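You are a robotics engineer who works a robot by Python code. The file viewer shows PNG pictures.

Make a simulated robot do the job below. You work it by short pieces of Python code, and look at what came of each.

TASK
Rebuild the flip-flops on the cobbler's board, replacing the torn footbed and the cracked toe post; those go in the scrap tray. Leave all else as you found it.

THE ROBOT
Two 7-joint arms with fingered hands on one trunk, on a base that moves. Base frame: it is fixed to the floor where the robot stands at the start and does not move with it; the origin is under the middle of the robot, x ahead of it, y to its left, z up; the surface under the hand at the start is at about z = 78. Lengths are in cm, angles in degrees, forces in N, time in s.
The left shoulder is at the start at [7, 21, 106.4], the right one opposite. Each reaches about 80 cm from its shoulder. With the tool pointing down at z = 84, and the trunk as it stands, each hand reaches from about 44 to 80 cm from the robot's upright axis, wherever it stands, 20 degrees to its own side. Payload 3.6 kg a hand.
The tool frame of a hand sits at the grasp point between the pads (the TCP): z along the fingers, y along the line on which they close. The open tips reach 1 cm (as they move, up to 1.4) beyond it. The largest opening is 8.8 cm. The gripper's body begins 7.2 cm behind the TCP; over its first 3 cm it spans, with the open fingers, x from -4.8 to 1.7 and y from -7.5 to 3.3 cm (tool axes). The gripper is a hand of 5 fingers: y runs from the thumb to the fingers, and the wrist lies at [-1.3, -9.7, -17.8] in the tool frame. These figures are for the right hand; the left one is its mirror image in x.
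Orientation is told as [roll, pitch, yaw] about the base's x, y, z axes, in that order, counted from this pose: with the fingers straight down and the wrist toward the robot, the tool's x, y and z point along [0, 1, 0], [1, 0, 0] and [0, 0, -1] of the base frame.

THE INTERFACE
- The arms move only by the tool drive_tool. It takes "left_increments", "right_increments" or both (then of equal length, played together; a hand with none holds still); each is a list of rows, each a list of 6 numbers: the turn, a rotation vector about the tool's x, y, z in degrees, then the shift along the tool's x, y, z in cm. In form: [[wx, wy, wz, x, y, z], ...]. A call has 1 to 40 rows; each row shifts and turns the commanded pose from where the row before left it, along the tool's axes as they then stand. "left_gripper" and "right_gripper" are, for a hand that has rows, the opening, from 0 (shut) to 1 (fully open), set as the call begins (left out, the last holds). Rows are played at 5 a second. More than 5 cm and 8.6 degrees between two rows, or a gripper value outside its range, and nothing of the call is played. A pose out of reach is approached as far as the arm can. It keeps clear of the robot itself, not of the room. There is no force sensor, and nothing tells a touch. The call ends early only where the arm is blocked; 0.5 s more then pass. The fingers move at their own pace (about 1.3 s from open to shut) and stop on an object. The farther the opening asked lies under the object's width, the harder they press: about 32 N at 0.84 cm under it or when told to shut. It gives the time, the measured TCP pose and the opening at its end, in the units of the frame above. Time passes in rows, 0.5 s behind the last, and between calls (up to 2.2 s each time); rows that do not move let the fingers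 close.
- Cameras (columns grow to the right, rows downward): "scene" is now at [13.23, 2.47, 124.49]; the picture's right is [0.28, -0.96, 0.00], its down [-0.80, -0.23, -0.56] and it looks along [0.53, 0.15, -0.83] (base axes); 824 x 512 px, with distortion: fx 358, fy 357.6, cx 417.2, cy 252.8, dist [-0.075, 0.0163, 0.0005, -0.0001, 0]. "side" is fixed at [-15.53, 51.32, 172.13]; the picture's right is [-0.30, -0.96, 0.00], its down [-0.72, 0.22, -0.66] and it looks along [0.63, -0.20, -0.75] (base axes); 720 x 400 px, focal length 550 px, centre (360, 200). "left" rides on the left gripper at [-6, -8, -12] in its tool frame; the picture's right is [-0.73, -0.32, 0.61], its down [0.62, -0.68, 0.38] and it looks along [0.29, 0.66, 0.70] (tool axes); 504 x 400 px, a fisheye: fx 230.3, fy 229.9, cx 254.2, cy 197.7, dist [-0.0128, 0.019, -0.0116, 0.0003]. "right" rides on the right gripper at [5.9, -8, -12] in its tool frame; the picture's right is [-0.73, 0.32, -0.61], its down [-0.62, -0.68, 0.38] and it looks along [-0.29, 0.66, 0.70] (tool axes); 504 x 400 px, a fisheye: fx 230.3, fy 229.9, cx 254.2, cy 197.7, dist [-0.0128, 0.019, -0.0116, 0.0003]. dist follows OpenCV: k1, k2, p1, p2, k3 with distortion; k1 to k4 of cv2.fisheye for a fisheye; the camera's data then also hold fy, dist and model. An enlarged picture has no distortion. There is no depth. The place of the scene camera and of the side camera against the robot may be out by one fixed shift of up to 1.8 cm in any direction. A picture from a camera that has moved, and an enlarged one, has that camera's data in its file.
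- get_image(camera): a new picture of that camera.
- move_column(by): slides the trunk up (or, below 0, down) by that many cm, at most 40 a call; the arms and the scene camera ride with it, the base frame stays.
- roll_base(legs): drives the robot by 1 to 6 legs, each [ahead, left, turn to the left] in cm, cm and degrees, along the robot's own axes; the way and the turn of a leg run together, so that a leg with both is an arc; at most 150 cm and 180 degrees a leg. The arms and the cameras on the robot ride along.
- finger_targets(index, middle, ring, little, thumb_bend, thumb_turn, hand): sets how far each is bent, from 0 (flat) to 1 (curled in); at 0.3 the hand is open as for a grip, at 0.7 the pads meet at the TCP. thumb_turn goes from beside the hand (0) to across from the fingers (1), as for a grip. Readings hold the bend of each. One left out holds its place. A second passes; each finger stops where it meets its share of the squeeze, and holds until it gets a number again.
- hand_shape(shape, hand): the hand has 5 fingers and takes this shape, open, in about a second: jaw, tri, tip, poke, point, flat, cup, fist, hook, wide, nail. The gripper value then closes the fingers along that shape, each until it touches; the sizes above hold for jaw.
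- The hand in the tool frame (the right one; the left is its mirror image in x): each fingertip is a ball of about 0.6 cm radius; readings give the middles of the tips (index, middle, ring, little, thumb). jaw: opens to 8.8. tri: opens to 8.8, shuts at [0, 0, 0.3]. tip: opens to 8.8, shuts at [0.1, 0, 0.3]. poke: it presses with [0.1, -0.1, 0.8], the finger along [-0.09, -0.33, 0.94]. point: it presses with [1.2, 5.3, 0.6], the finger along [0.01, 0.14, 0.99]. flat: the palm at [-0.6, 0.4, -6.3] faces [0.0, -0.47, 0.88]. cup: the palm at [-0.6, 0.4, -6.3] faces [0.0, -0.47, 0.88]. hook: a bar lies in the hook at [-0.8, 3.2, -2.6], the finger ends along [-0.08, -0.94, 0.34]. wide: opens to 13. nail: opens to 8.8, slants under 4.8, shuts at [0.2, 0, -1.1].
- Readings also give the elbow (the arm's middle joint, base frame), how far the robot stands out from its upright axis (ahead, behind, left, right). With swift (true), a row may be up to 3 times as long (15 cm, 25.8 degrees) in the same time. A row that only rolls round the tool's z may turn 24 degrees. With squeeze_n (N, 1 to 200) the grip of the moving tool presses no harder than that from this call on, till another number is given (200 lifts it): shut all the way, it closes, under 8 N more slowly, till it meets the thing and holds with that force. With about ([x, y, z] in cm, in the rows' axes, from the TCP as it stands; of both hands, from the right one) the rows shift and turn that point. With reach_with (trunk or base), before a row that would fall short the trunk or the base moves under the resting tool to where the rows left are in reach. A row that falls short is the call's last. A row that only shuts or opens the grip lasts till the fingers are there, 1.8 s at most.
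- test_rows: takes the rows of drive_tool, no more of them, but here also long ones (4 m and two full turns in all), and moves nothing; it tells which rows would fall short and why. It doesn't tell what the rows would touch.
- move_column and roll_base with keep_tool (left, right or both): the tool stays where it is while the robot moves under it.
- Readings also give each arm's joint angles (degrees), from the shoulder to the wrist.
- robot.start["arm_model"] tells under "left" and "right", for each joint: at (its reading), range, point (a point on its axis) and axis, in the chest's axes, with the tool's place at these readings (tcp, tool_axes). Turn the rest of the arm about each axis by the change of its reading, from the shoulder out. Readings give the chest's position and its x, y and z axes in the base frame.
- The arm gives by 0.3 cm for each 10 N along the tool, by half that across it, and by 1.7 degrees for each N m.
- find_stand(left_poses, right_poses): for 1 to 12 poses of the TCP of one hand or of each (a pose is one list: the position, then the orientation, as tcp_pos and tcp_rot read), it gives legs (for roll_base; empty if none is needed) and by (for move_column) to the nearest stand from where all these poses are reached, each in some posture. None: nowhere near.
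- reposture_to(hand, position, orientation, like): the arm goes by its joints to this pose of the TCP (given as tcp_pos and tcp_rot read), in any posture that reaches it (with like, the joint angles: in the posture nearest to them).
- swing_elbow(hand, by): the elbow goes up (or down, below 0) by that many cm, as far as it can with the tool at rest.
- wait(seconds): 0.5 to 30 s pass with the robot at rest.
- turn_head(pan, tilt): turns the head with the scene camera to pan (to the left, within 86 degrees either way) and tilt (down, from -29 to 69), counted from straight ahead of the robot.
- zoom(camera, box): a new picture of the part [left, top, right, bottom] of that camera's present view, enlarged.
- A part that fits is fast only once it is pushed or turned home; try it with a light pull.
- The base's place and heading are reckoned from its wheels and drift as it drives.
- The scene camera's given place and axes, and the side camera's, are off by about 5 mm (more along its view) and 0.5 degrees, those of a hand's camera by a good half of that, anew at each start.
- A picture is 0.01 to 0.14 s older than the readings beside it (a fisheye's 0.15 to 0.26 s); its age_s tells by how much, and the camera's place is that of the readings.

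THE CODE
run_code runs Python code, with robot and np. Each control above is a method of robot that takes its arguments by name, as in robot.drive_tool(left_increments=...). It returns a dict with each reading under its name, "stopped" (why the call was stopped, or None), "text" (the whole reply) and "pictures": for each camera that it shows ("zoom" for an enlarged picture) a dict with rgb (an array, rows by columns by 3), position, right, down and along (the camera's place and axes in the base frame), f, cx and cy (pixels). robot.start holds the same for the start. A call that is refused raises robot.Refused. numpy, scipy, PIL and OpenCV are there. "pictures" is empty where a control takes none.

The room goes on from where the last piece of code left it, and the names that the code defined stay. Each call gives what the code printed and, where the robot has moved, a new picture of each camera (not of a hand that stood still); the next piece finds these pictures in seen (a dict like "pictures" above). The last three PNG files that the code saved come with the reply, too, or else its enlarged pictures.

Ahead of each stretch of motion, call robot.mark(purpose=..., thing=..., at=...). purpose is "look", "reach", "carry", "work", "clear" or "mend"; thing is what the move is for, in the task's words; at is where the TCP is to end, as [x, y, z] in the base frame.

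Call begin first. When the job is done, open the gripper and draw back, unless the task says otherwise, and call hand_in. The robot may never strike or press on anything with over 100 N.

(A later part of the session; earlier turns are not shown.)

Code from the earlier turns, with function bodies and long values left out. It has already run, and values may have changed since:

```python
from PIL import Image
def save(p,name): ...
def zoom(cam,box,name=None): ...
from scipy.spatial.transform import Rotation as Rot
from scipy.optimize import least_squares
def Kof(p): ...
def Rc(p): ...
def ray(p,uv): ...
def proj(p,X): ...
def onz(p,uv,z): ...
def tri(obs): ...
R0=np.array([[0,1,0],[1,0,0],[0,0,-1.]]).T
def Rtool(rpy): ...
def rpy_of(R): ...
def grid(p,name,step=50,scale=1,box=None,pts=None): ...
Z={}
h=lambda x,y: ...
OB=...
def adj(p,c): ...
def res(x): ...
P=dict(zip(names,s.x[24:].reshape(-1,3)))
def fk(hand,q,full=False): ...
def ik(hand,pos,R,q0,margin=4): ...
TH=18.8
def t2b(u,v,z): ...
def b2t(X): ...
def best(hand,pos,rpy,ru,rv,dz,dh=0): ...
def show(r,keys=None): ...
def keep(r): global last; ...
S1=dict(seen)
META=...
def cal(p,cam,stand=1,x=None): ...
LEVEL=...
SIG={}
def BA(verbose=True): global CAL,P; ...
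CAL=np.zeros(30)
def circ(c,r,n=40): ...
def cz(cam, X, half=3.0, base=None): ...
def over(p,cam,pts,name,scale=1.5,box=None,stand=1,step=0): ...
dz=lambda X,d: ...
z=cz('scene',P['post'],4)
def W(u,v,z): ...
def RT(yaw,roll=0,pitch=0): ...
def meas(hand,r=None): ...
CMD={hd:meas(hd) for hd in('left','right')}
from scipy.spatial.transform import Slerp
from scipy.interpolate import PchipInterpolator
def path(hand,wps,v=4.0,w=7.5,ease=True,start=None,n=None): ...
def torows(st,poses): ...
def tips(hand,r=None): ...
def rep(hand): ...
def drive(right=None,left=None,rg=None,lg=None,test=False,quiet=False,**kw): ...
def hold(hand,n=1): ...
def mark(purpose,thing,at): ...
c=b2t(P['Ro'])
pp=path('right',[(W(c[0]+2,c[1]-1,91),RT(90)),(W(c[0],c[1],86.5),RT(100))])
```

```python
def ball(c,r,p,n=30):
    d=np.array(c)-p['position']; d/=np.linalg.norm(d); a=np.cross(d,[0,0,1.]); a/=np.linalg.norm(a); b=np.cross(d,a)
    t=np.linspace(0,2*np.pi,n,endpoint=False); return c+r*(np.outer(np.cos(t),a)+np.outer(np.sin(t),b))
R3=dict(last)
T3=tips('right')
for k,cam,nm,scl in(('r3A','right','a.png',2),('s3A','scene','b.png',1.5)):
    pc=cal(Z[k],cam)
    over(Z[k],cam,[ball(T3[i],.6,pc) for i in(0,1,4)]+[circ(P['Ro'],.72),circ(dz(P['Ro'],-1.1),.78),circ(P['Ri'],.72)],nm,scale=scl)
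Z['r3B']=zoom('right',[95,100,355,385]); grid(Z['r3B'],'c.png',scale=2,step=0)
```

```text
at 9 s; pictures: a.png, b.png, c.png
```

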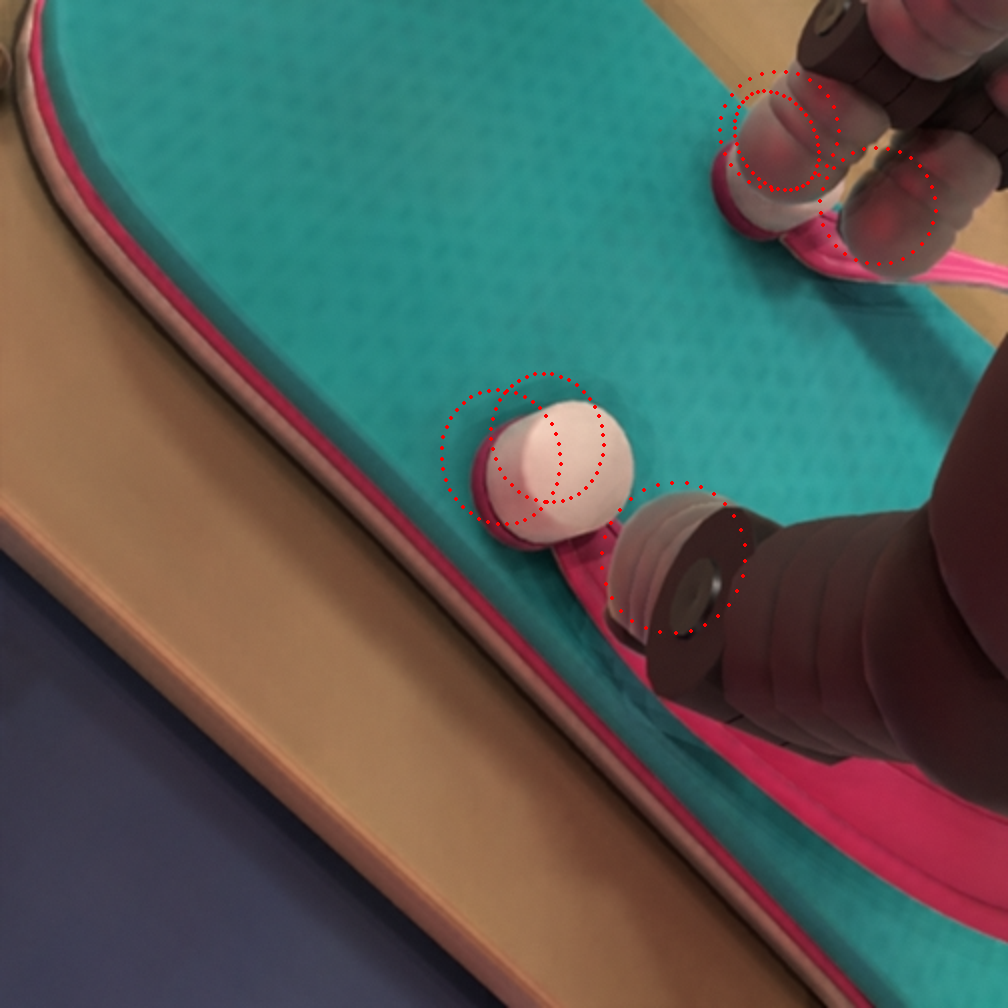

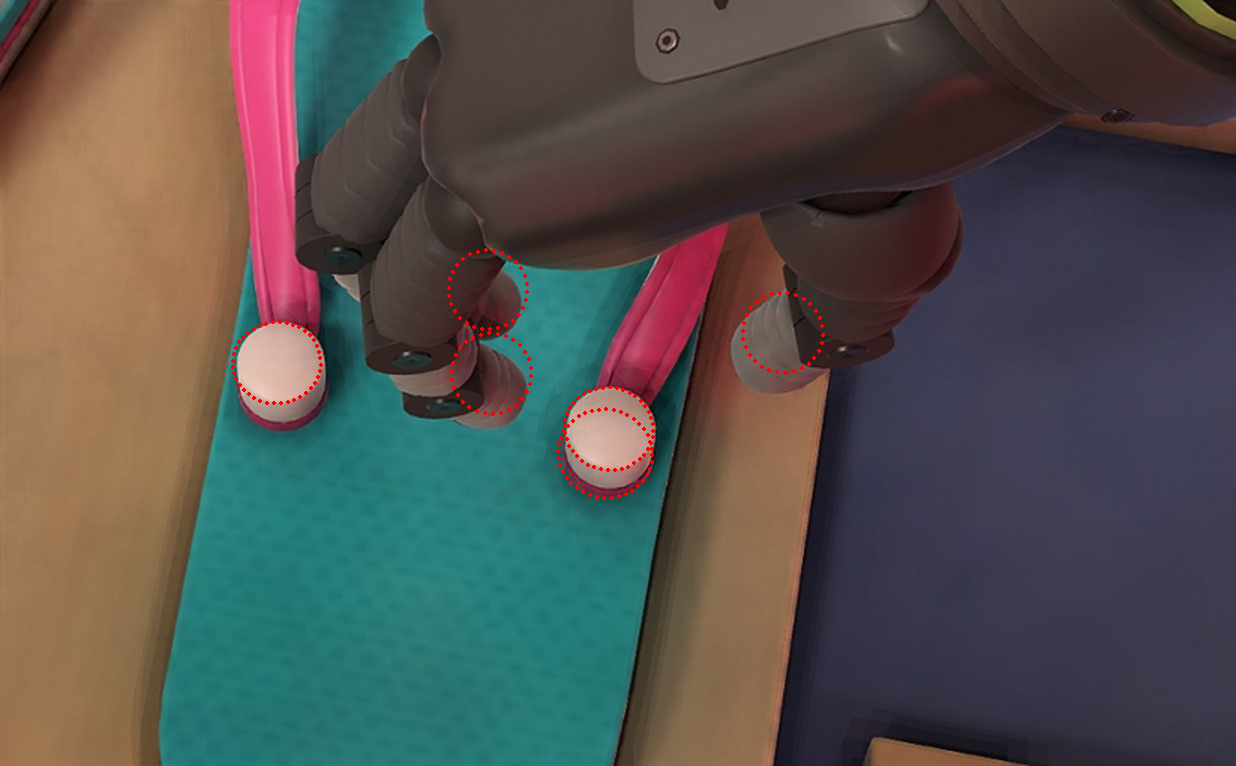

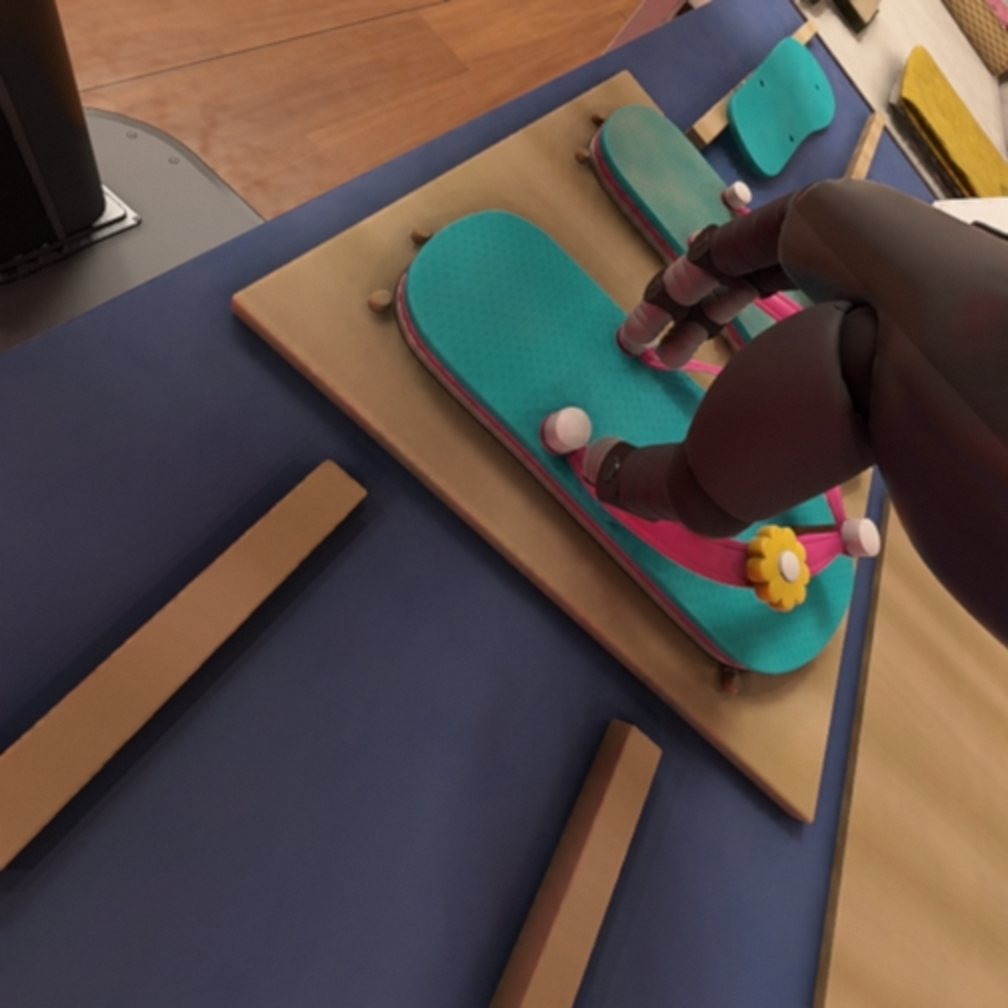

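```python
FIX={}   # name -> (point, sigma cm)
def BA(verbose=True,only=None):
    global CAL,P
    cnt={}
    for o in OB.values():
        for n in o: cnt[n]=cnt.get(n,0)+1
    lev={n for g in LEVEL for n in g}
    names=sorted(n for n in cnt if cnt[n]>=2 or n in lev or n in FIX)
    X0=[]
    for n in names:
        if n in P: X0.append(P[n])
        elif n in FIX: X0.append(FIX[n][0])
        else:
            ob=[(cal(Z[k],*META[k]),o[n]) for k,o in OB.items() if n in o]
            X0.append(tri(ob)[0] if len(ob)>1 else onz(ob[0][0],ob[0][1],79))
    ix={n:i for i,n in enumerate(names)}; keys=list(OB); nk=len(keys)
    def res(x,det=False):
        X=x[30+6*nk:].reshape(-1,3); D=x[30:30+6*nk].reshape(nk,6); r=[]; dd={}
        for j,k in enumerate(keys):
            o=OB[k]; p=adj(cal(Z[k],*META[k],x=x),D[j]); ns=[n for n in o if n in ix]
            e=proj(p,X[[ix[n] for n in ns]])-np.array([o[n] for n in ns]); dd[k]=dict(zip(ns,e))
            r.append(e.ravel()/SIG.get(k,0.7 if k[0] in 'lrS' else 1.0))
        if det: return dd
        for g in LEVEL:
            z=np.array([X[ix[n],2] for n in g if n in ix]); r.append((z-z.mean())/.03)
        for n,(q,sg) in FIX.items():
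            if n in ix: r.append((X[ix[n]]-q)/sg)
        r+=[x[0:3]/.5,x[3:6]/.5,x[6:9]/1.5,x[9:12]/.7,x[12:15]/.3,x[15:18]/.3,x[18:21]/.3,x[21:24]/.3,x[24:27]/1.,x[27:30]/.6,D[:,:3].ravel()/.04,D[:,3:].ravel()/.1]
        return np.concatenate(r)
    s=least_squares(res,np.r_[CAL,np.zeros(6*nk),np.ravel(X0)],loss='soft_l1',f_scale=2,max_nfev=25)
    CAL=s.x[:30].copy(); P.update(dict(zip(names,s.x[30+6*nk:].reshape(-1,3))))
    cov=np.linalg.inv(s.jac.T@s.jac); sd=np.sqrt(np.diag(cov))
    if verbose:
        print('cost',s.cost,len(s.fun)); print(CAL.reshape(5,6))
        for n in names:
            if n in FIX: print(n,'off',b2t(P[n]-FIX[n][0]))
            elif only is None or n in only: print(n,b2t(P[n]),sd[30+6*nk+3*ix[n]:][:3])
        for k,d in res(s.x,True).items():
            b={n:e.round(1).tolist() for n,e in d.items() if np.abs(e).max()>2}
            if b: print(k,b)
g=lambda x,y,s=1.5:(x/s-.5+.5/s,y/s-.5+.5/s)
def addobs(k,cam,o): OB[k]=o; META[k]=(cam,1)
addobs('r3A','right',dict(Ro=h(577,467),i3=h(790,150),m3=h(895,222),t3=h(680,565)))
addobs('s3A','scene',dict(Ro=g(609,428),Ri=g(281,364),i3=g(486,388),m3=g(481,298),t3=g(775,350)))
addobs('r3B','right',dict(Ro=h(573,428),Ry=h(790,566),Rt=h(868,537),Lo=h(740,191),bNR=h(234,297),bNL=h(626,70),bFR=h(811,822),ho=h(762,83),hi=h(792,138),ht=h(817,86)))
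FIX.update(i3=(T3[0],.08),m3=(T3[1],.08),t3=(T3[4],.1))
BA()
```

```text
cost 59.53152113241218 483
[[ 0.11 -0.12  0.27  0.06  0.36  0.69]
 [ 0.83  0.12  0.2   0.06  0.32  0.19]
 [ 0.08 -0.25 -0.5   0.06 -0.19  0.13]
 [-0.17 -0.2   0.37 -0.05 -0.1   0.08]
 [-0.02 -1.   -0.52  0.03  0.11  0.04]]
Li [32.87 11.97 82.1 ] [0.07 0.07 0.08]
Lo [32.77 17.5  82.11] [0.08 0.08 0.08]
Lp [40.56 10.67 85.36] [0.07 0.07 0.08]
Lt [45.49 12.84 84.74] [0.07 0.07 0.08]
Ly [40.94 17.25 85.37] [0.08 0.08 0.08]
Ri [32.88  4.01 82.12] [0.05 0.05 0.08]
Ro [32.83 -1.49 82.13] [0.04 0.05 0.07]
Rp [40.57  5.38 85.36] [0.06 0.06 0.08]
Rt [45.54  3.2  84.73] [0.06 0.06 0.08]
Ry [40.99 -1.17 85.37] [0.05 0.05 0.08]
bFL [52.07 21.02 79.15] [0.11 0.11 0.09]
bFR [52.16 -4.88 79.14] [0.06 0.06 0.09]
bNL [22.19 20.92 79.15] [0.11 0.13 0.09]
bNR [22.29 -4.91 79.15] [0.07 0.07 0.09]
hi [34.45 34.65 79.37] [0.13 0.14 0.13]
ho [29.04 34.52 80.29] [0.13 0.13 0.12]
ht [33.52 47.27 79.51] [0.16 0.19 0.15]
i3 off [ 0.02  0.03 -0.04]
m3 off [0.05 0.07 0.02]
pFL [76.16 14.62 78.63] [0.15 0.15 0.12]
pFR [ 76.27 -25.35  78.63] [0.16 0.14 0.12]
pNL [55.28 14.49 78.63] [0.11 0.1  0.11]
pNR [ 55.36 -25.34  78.62] [0.11 0.1  0.11]
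peg1 [71.07  7.4  81.75] [0.12 0.12 0.11]
peg2 [71.02 -1.4  81.74] [0.12 0.11 0.12]
pin [ 73.45 -17.14  79.45] [0.16 0.12 0.15]
post [ 73.24 -22.25  81.36] [0.15 0.12 0.14]
t3 off [-0.1   0.08  0.02]
at 9 s; pictures: none, as the robot has not moved
```

```python
def now():
    global last
    r=robot.get_image(camera='scene'); 
    if 'right_tcp_pos' in r: last=r
    return r
r=now(); print(list(r.keys())); rep('right')
def off(hand): return meas(hand)[0]-CMD[hand][0]
OFF={'right':off('right'),'left':np.zeros(3)}
c=b2t(P['Ro']); tgt=W(c[0],c[1],82.02)
mark('reach','cap of the right flip-flop',tgt)
r=drive(right=path('right',[(dz(tgt,1.5)-OFF['right'],None),(tgt-OFF['right'],None)],v=1.5))
print(b2t(tips('right')))
z=cz('right',P['Ro'],3); save(z,'a.png')
z=cz('scene',P['Ro'],3.5); save(z,'b.png')
```

```text
['stopped', 'text', 'taken', 'pictures']
right at [32.44 -1.68 86.66] err [-0.16 -0.19  0.16] rot err [ 0.12 -0.08 -0.1 ] w 3.28 q [85.7, 34.5, -109.5, 123.5, 82.2, -37.2, -12.5]
   tips [[0.71, 2.17, 0.29], [-0.66, 2.23, 0.29], [-2.08, -0.56, -4.6], [-3.04, -0.69, -5.2], [0.01, -2.22, 0.17]] bend [0.56, 0.56, 0.95, 0.96, 0.55, 1.0]
right at [32.86 -1.46 82.03] err [-0.13 -0.16  0.17] rot err [ 0.12 -0.08 -0.1 ] w 3.28 q [80.0, 32.8, -111.8, 118.1, 78.2, -34.3, -15.1]
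   tips [[0.71, 2.17, 0.29], [-0.66, 2.23, 0.29], [-2.08, -0.56, -4.6], [-3.04, -0.69, -5.2], [0.01, -2.22, 0.17]] bend [0.56, 0.56, 0.95, 0.96, 0.55, 1.0]
[[31.79  0.56 81.74]
 [33.13  0.85 81.75]
 [35.   -1.66 86.63]
 [35.97 -1.63 87.23]
 [33.24 -3.65 81.86]]
at 11 s; pictures: scene, right, side, a.png, b.png
```

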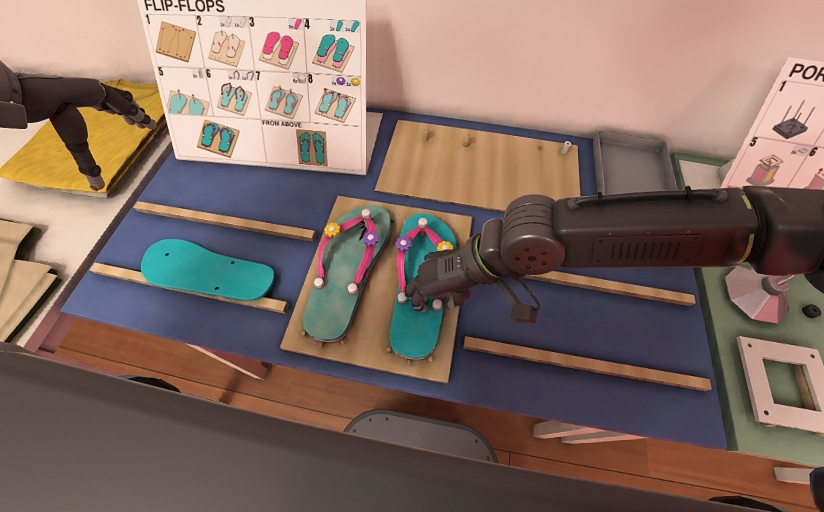

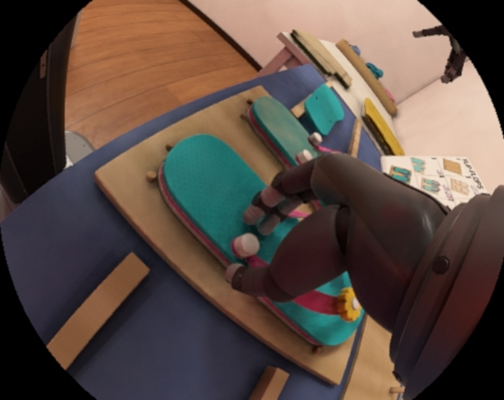

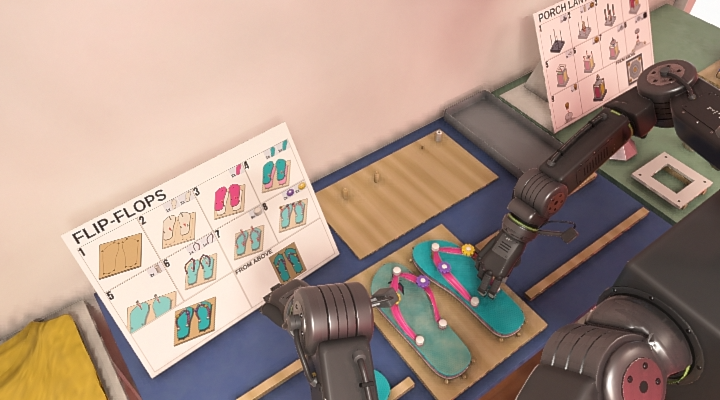

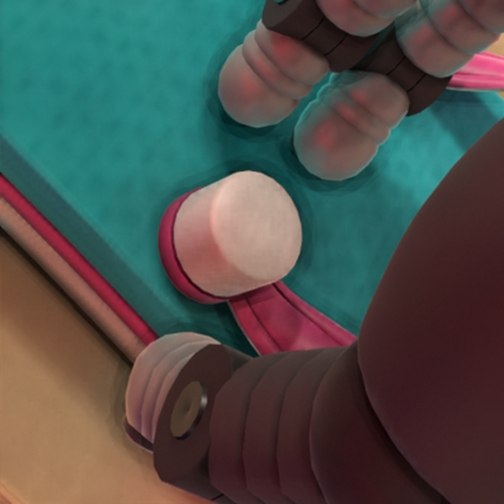

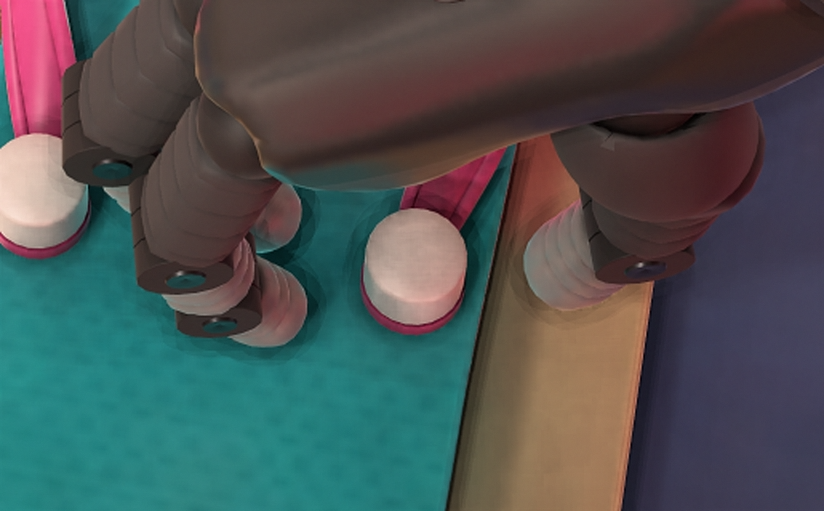

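```python
BOXR=[212,205,282,275]
def hz(cam='right',name=None,box=None):
    p=zoom(cam,box or BOXR)
    if name: save(p,name)
    return p
Z['r4A']=hz(); R4=dict(last)
mark('work','cap of the right flip-flop',dz(tgt,.8))
r=drive(right=hold('right',1),rg=0,squeeze_n=20)
a=hz(); GR={'Ro':(CMD['right'],dict(last))}
r=drive(right=path('right',[(dz(CMD['right'][0],.8),None)],v=.3,ease=False))
b=hz()
Image.fromarray(np.hstack([Z['r4A']['rgb'],a['rgb'],b['rgb']])).save('a.png')
z=zoom('right',[130,110,290,300]); grid(z,'b.png',scale=2,step=0)
```

```text
right at [32.86 -1.5  81.99] err [-0.13 -0.21  0.13] rot err [ 0.12 -0.08 -0.1 ] w 0.77 q [79.9, 32.8, -111.8, 118.1, 78.3, -34.2, -15.2]
   tips [[0.84, 0.67, 0.33], [-0.83, 0.78, 0.32], [-2.08, -0.68, -4.92], [-2.98, -0.71, -5.26], [-0.02, -1.02, 0.24]] bend [0.68, 0.69, 0.97, 0.98, 0.65, 1.0]
right at [32.89 -1.42 82.77] err [-0.1  -0.13  0.11] rot err [ 0.12 -0.08 -0.1 ] w 0.52 q [80.8, 33.1, -111.2, 119.0, 78.9, -35.0, -14.8]
   tips [[0.75, 0.63, 0.44], [-0.75, 0.73, 0.2], [-2.14, -0.47, -5.49], [-3.15, -0.49, -5.91], [0.12, -1.07, 0.21]] bend [0.68, 0.7, 1.0, 1.0, 0.65, 1.0]
at 14 s; pictures: scene, right, side, a.png, b.png
```

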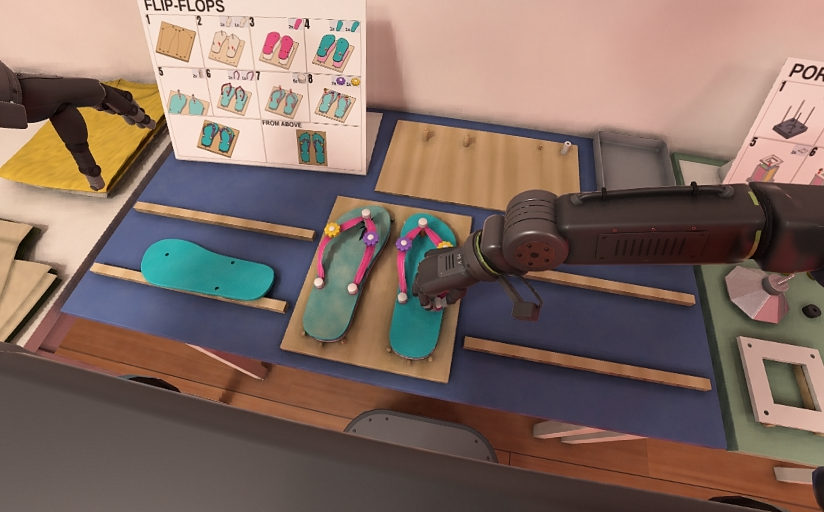

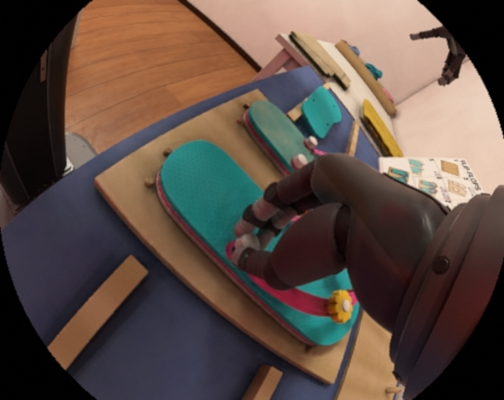

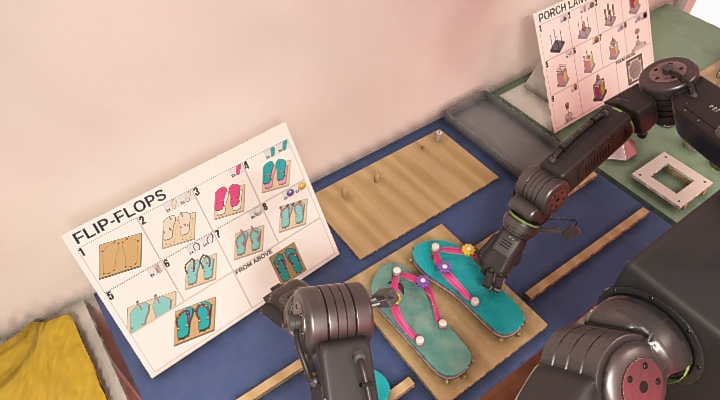

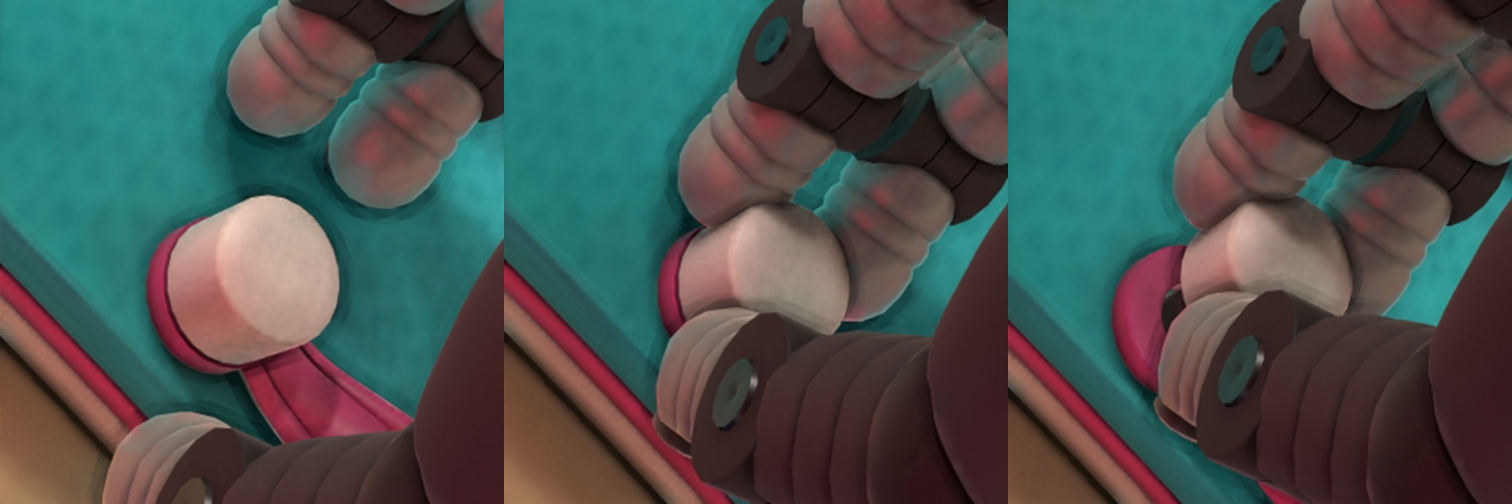

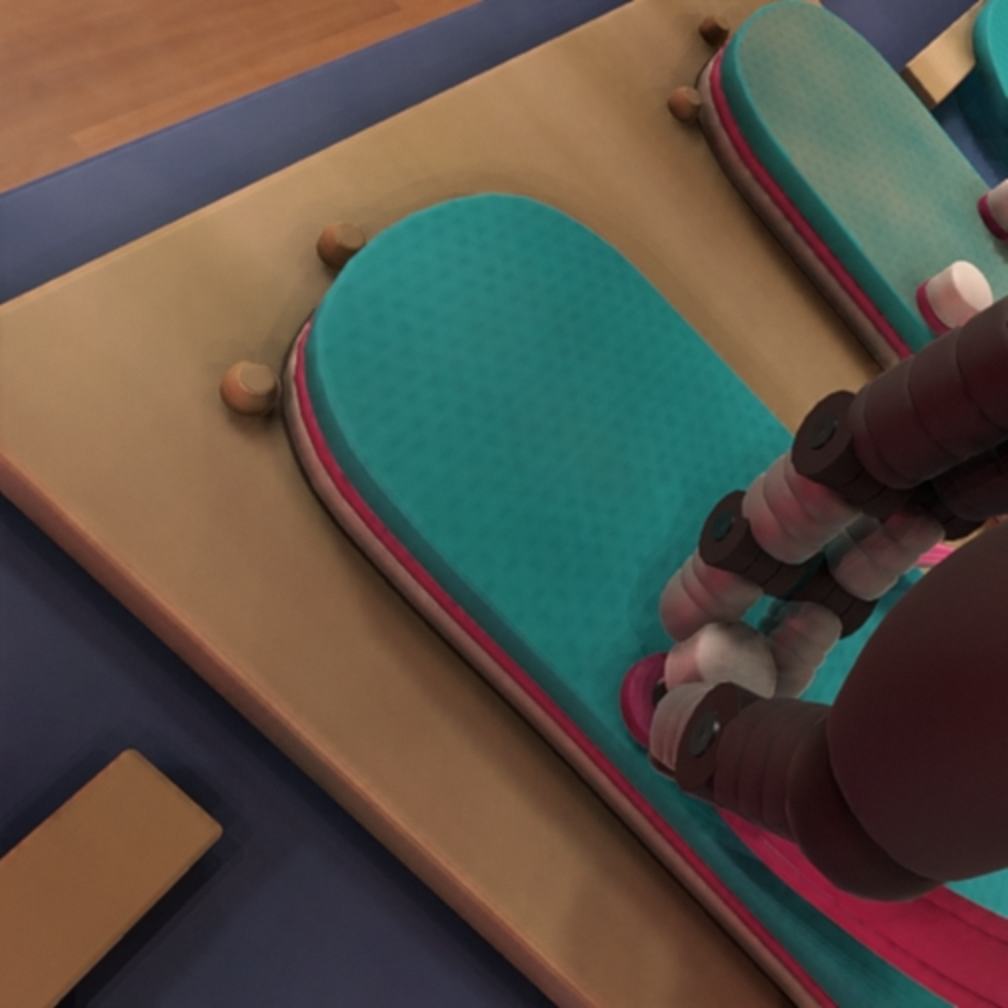

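```python
addobs('r4A','right',dict(Ro=(278.5,271.5)))
SIG['r4A']=1.5
BA(only=['Ro','Ri','Rt','Lt','Li','Lo'])
over(Z['r4A'],'right',[circ(P['Ro'],.69),circ(dz(P['Ro'],-1.0),.76),circ(dz(P['Ro'],-1.2),.8)],'a.png',scale=3,box=[120,160,380,400])
z=zoom('scene',[450,245,600,375]); Z['s4']=z; save(z,'b.png')
sc=cal(S1['scene'],'scene')
for uv in[(476,260),(475,266),(465,337),(463,345),(694,297),(709,381)]: print(uv,b2t(onz(sc,uv,79.6)))
```

```text
cost 61.3246609522469 491
[[ 0.12 -0.14  0.28  0.07  0.37  0.68]
 [ 0.84  0.11  0.29  0.06  0.31  0.18]
 [ 0.11 -0.28 -0.5   0.06 -0.2   0.11]
 [-0.17 -0.16  0.38 -0.05 -0.09  0.06]
 [-0.02 -1.   -0.54  0.02  0.11  0.03]]
Li [32.86 11.95 82.12] [0.07 0.07 0.08]
Lo [32.76 17.48 82.13] [0.08 0.08 0.08]
Lt [45.47 12.82 84.75] [0.07 0.07 0.08]
Ri [32.87  4.   82.14] [0.05 0.05 0.08]
Ro [32.81 -1.49 82.15] [0.04 0.05 0.07]
Rt [45.52  3.19 84.74] [0.06 0.06 0.08]
i3 off [ 0.02  0.02 -0.03]
m3 off [0.04 0.07 0.03]
t3 off [-0.1   0.08  0.02]
(476, 260) [43.02 -6.63 79.6 ]
(475, 266) [41.83 -6.6  79.6 ]
(465, 337) [29.31 -6.53 79.6 ]
(463, 345) [28.02 -6.4  79.6 ]
(694, 297) [ 43.09 -43.82  79.6 ]
(709, 381) [ 29.2  -43.74  79.6 ]
at 14 s; pictures: a.png, b.png
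```

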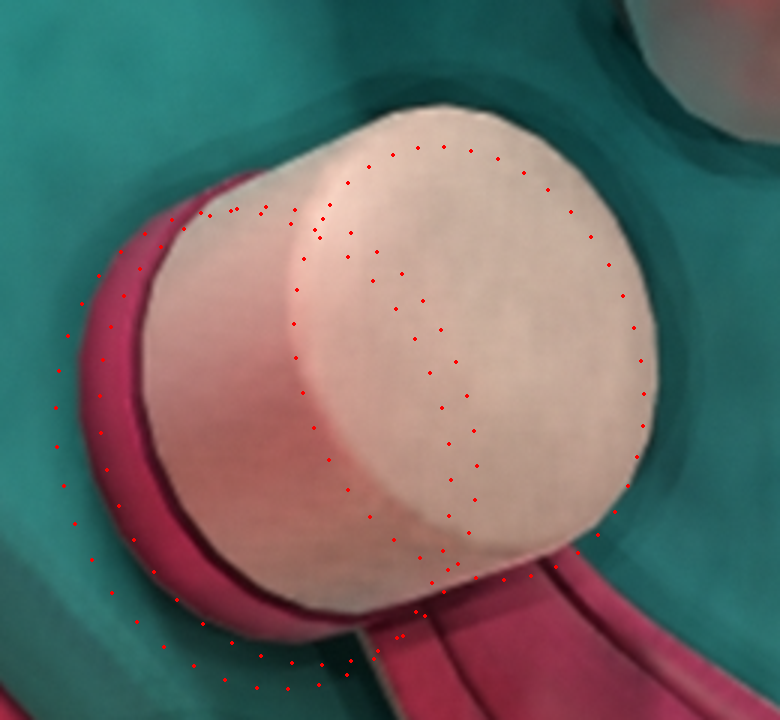

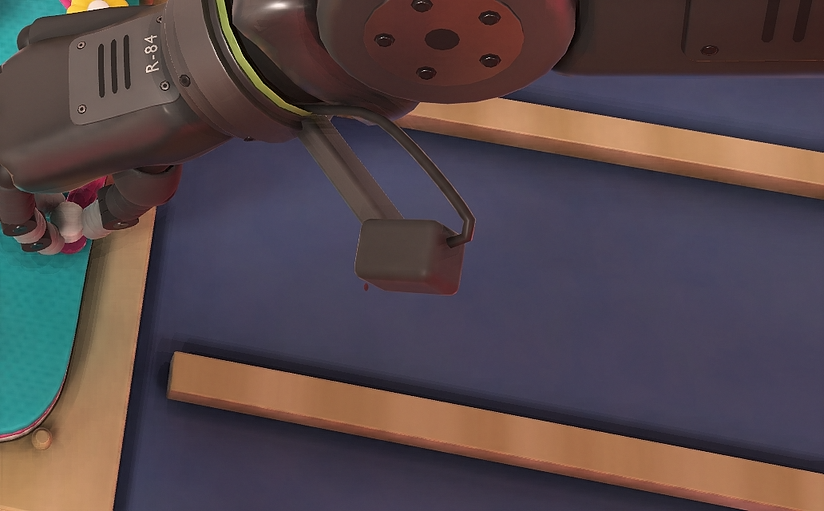

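```python
OFF['right']=t2b(-.12,-.15,.14)
def WR(u,v,z): return W(u,v,z)-OFF['right']
SPOT=dict(Ro=(32.5,-10),Ri=(36,-10),Rt=(39.3,-10),Lo=(32.5,-15.5),Li=(36,-15.5),Lt=(39.3,-15.5))
YAW=dict(Ro=100,Ri=105,Rt=80,Lo=110,Li=100,Lt=60)
u,v=SPOT['Ro']; c=b2t(P['Ro'])
mark('carry','cap of the right flip-flop',W(u,v,79))
r=drive(right=path('right',[(WR(c[0],c[1]-.3,84),None),(WR(u,v+3,84),None),(WR(u,v,81.2),None)],v=3)+[(WR(u,v,z_),RT(100)) for z_ in(80.1,79.4,79.05)])
a=hz(name='a.png')
Z['s5']=cz('scene',W(u,v,79),3.5); save(Z['s5'],'b.png')
```

```text
right at [ 32.44 -10.1   79.06] err [-0.18 -0.25  0.15] rot err [ 0.1   0.02 -0.1 ] w 0.62 q [78.0, 47.5, -116.3, 120.4, 85.1, -31.3, -34.2]
   tips [[0.67, 0.81, 0.23], [-0.65, 0.73, 0.29], [-2.13, -0.42, -5.53], [-3.12, -0.45, -5.91], [0.12, -1.07, 0.21]] bend [0.69, 0.7, 1.0, 1.0, 0.65, 1.0]
at 16 s; pictures: scene, right, side, a.png, b.png
```

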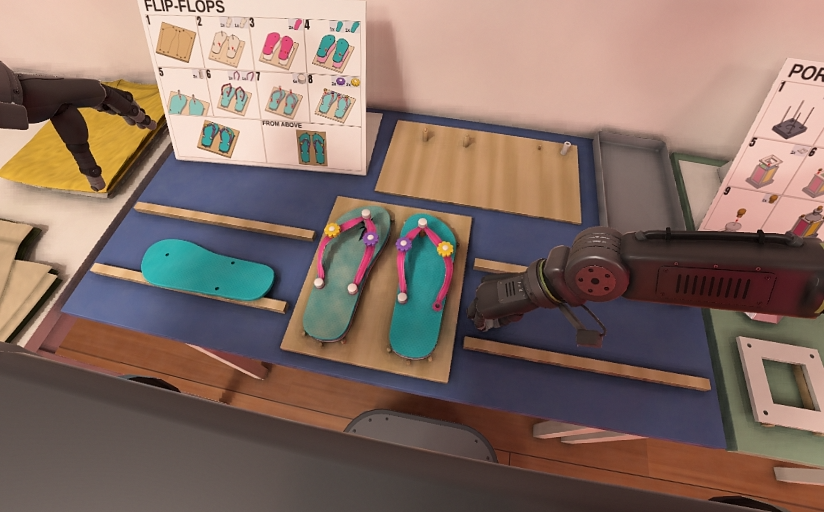

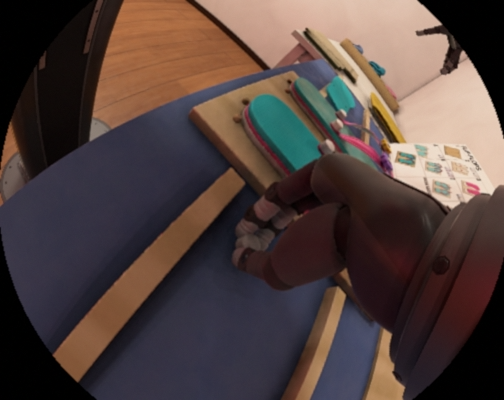

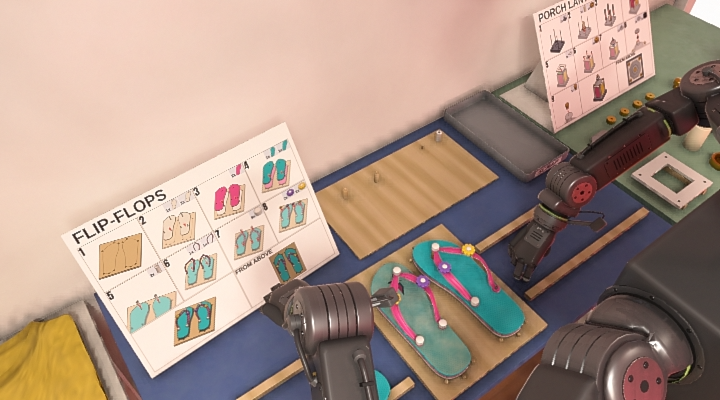

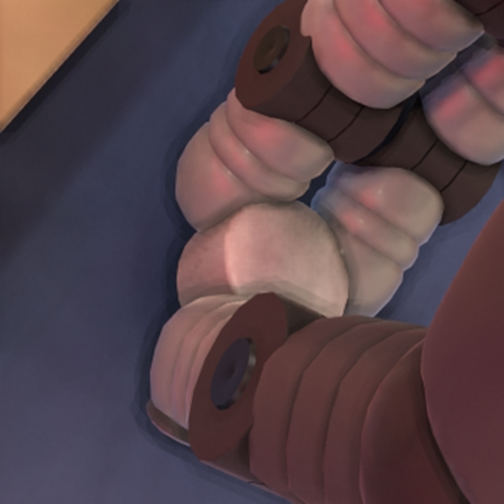

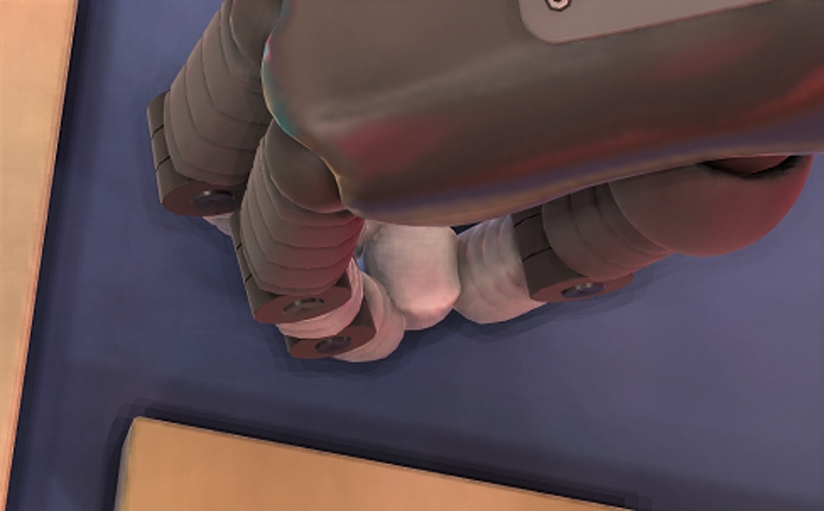

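```python
mark('clear','cap of the right flip-flop',W(u,v,79))
r=drive(right=hold('right',1),rg=.34,quiet=True)
Z['r5A']=hz(); Z['s5A']=cz('scene',W(u,v,79),3.5); rep('right')
def go_cap(n,what):
    c=b2t(P[n]); p=b2t(CMD['right'][0]+OFF['right']); zt=c[2]-.08; R=RT(YAW[n])
    top=87.5 if (n[1]=='t' or n[0]=='L') else 85.5
    mark('reach',what,W(c[0],c[1],zt))
    d=np.array(c[:2])-p[:2]
    w=[(WR(p[0],p[1],p[2]+2.5),None),(WR(*(p[:2]+.3*d),top),None),(WR(*(p[:2]+.9*d),top),R),(WR(c[0],c[1],zt+2),R)]
    return drive(right=path('right',w,v=3.5)+[(WR(c[0],c[1],zt+e),R) for e in(1,.3,0)])
r=go_cap('Ri','cap of the right flip-flop')
Z['rRi']=hz(); 
Image.fromarray(np.hstack([Z['r5A']['rgb'],Z['rRi']['rgb']])).save('a.png'); save(Z['s5A'],'b.png')
z=cz('scene',P['Ro'],2); Z['sRo']=z; save(z,'c.png')
```

```text
right at [ 32.44 -10.07  79.02] err [-0.18 -0.22  0.11] rot err [ 0.12 -0.08 -0.1 ] w 3.15 q [77.9, 47.4, -116.3, 120.3, 84.9, -31.3, -34.0]
   tips [[0.71, 2.12, 0.33], [-0.75, 2.08, 0.4], [-2.09, -0.61, -4.68], [-3.09, -0.67, -5.12], [-0.05, -2.2, 0.18]] bend [0.56, 0.57, 0.96, 0.96, 0.55, 1.0]
right at [32.79  3.97 82.  ] err [-0.2  -0.18  0.08] rot err [0.  0.  0.2] w 3.15 q [79.8, 21.7, -110.5, 110.6, 83.1, -35.2, -18.3]
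   tips [[0.71, 2.12, 0.33], [-0.75, 2.08, 0.4], [-2.09, -0.61, -4.68], [-3.09, -0.67, -5.12], [-0.05, -2.2, 0.18]] bend [0.56, 0.57, 0.95, 0.96, 0.55, 1.0]
at 20 s; pictures: scene, right, side, a.png, b.png, c.png
```

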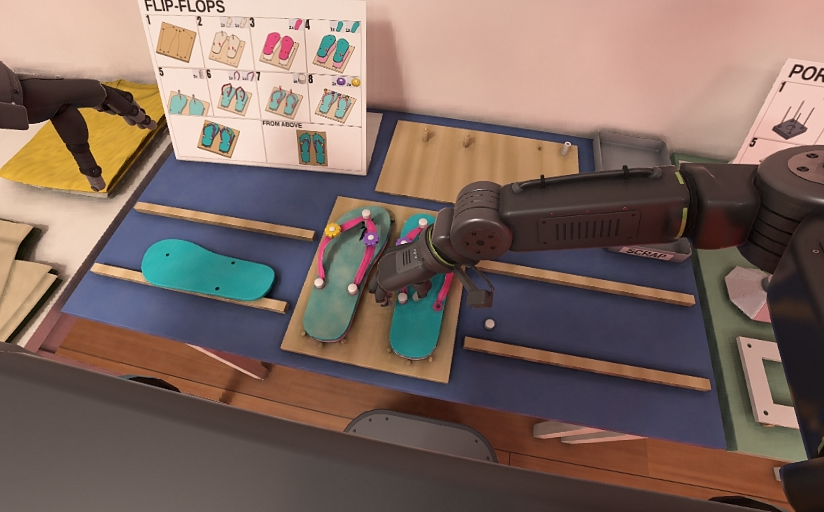

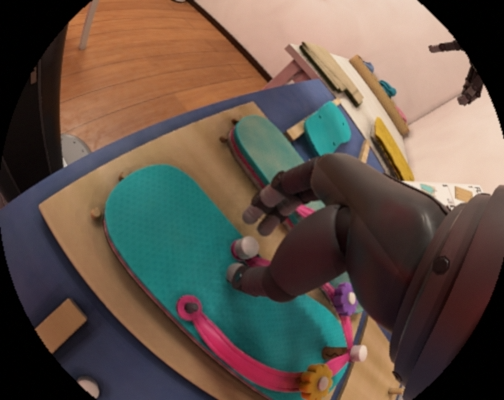

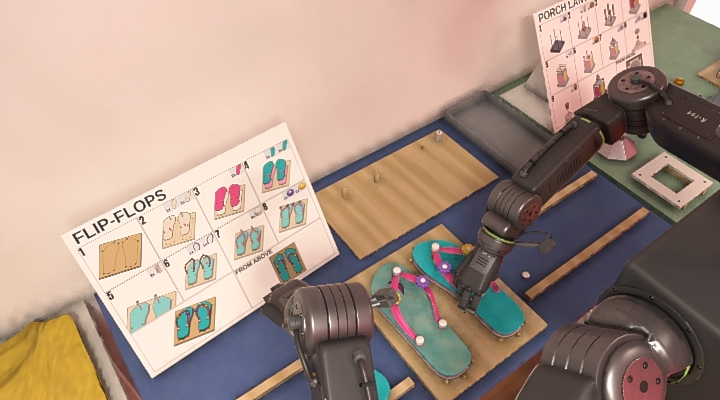

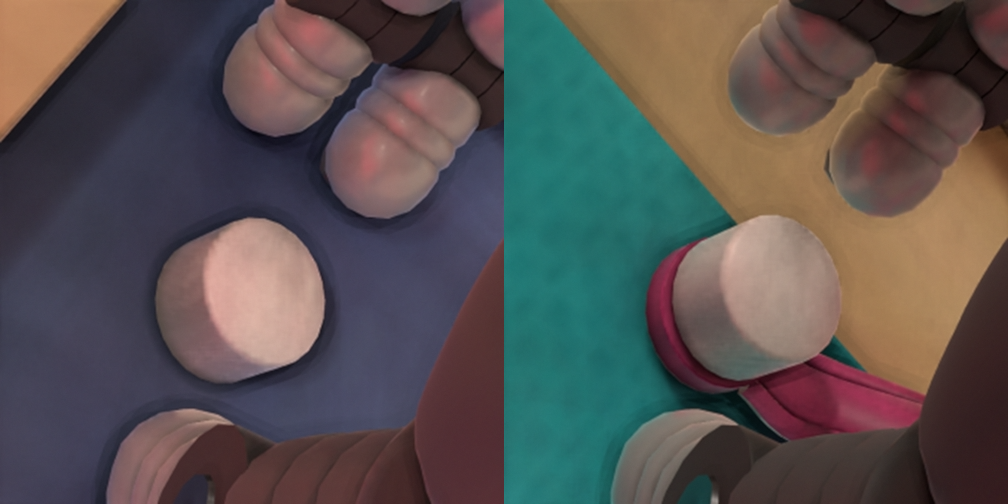

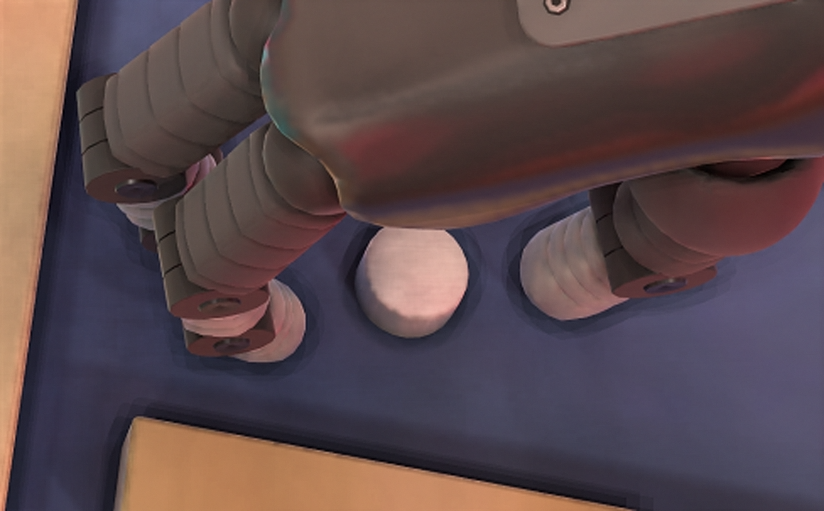

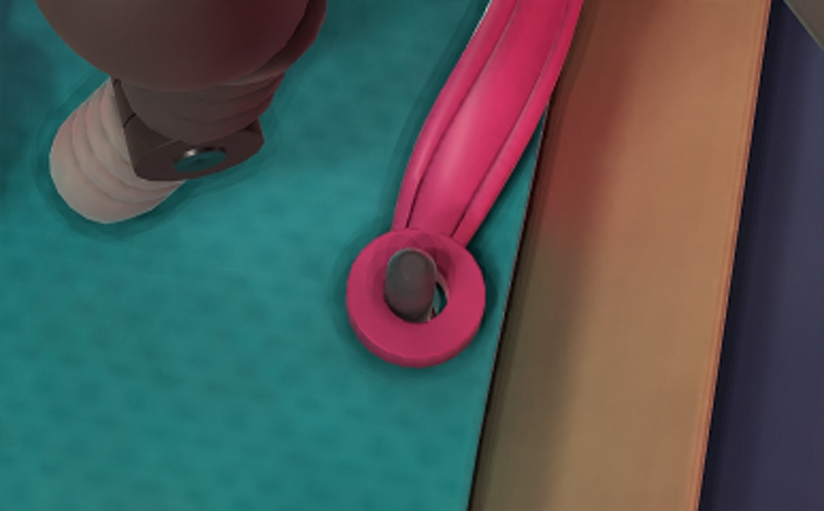

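```python
HELD={}; DOWN={}; GRIP={}
def pull_cap(n,what):
    c=b2t(CMD['right'][0]+OFF['right']); R=CMD['right'][1]; u,v=SPOT[n]; R2=RT(100 if n[1]!='t' else 90)
    mark('work',what,W(c[0],c[1],c[2]+1.2))
    drive(right=hold('right',1),rg=0,squeeze_n=20,quiet=True); GRIP[n]=(CMD['right'],dict(last),hz())
    drive(right=[(WR(c[0],c[1],c[2]+e),R) for e in(.2,.5,.9,1.4)],quiet=True); HELD[n]=hz(); rep('right')
def lay_cap(n,what):
    c=b2t(CMD['right'][0]+OFF['right']); u,v=SPOT[n]; R2=RT(100 if n[1]!='t' else 90)
    top=87.5 if (n[1]=='t' or n[0]=='L') else 85.5
    mark('carry',what,W(u,v,79))
    d=np.array([u,v])-c[:2]
    w=[(WR(*(c[:2]+.08*d),top),None),(WR(*(c[:2]+.75*d),top-.5),R2),(WR(u,v,81.2),R2)]
    drive(right=path('right',w,v=3.5)+[(WR(u,v,z_),R2) for z_ in(80.0,79.3,79.02)],quiet=True)
    mark('clear',what,W(u,v,79))
    drive(right=hold('right',1),rg=.34,quiet=True); DOWN[n]=(CMD['right'],dict(last),hz())
def strip(name,*ps): Image.fromarray(np.hstack([p['rgb'] if isinstance(p,dict) else p for p in ps])).save(name)
DOWN['Ro']=((WR(32.5,-10,79.05),RT(100)),None,Z['r5A'])
Z['rRiB']=zoom('right',[160,270,380,400])
WH='cap of the right flip-flop'
pull_cap('Ri',WH); lay_cap('Ri',WH); go_cap('Rt',WH); Z['rRt']=hz()
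strip('a.png',HELD['Ri'],DOWN['Ri'][2],Z['rRt']); grid(Z['rRiB'],'b.png',scale=2,step=0)
z=cz('scene',P['Rt'],3.5); save(z,'c.png')
```

```text
right at [32.83  3.98 83.47] err [-0.16 -0.17  0.15] rot err [0.07 0.12 0.1 ] w 0.0 q [81.1, 22.1, -109.4, 112.1, 83.9, -36.4, -17.4]
   tips [[0.79, -0.25, 0.1], [-0.78, -0.45, -0.13], [-2.15, -0.4, -5.48], [-2.9, -0.6, -5.94], [0.21, 0.81, -0.39]] bend [0.72, 0.75, 1.0, 1.0, 0.79, 1.0]
right at [45.44  3.33 84.99] err [-0.2  -0.01  0.47] rot err [-0.2   0.04 -0.3 ] w 1.4 q [85.2, 21.8, -108.7, 96.6, 85.7, -33.4, -4.6]
   tips [[0.49, -0.08, -0.4], [-0.8, -0.07, -0.68], [-2.07, -0.69, -4.54], [-3.08, -0.67, -5.29], [-0.13, 0.6, -0.52]] bend [0.75, 0.75, 0.95, 0.96, 0.8, 1.0]
at 37 s; pictures: scene, right, side, a.png, b.png, c.png
```

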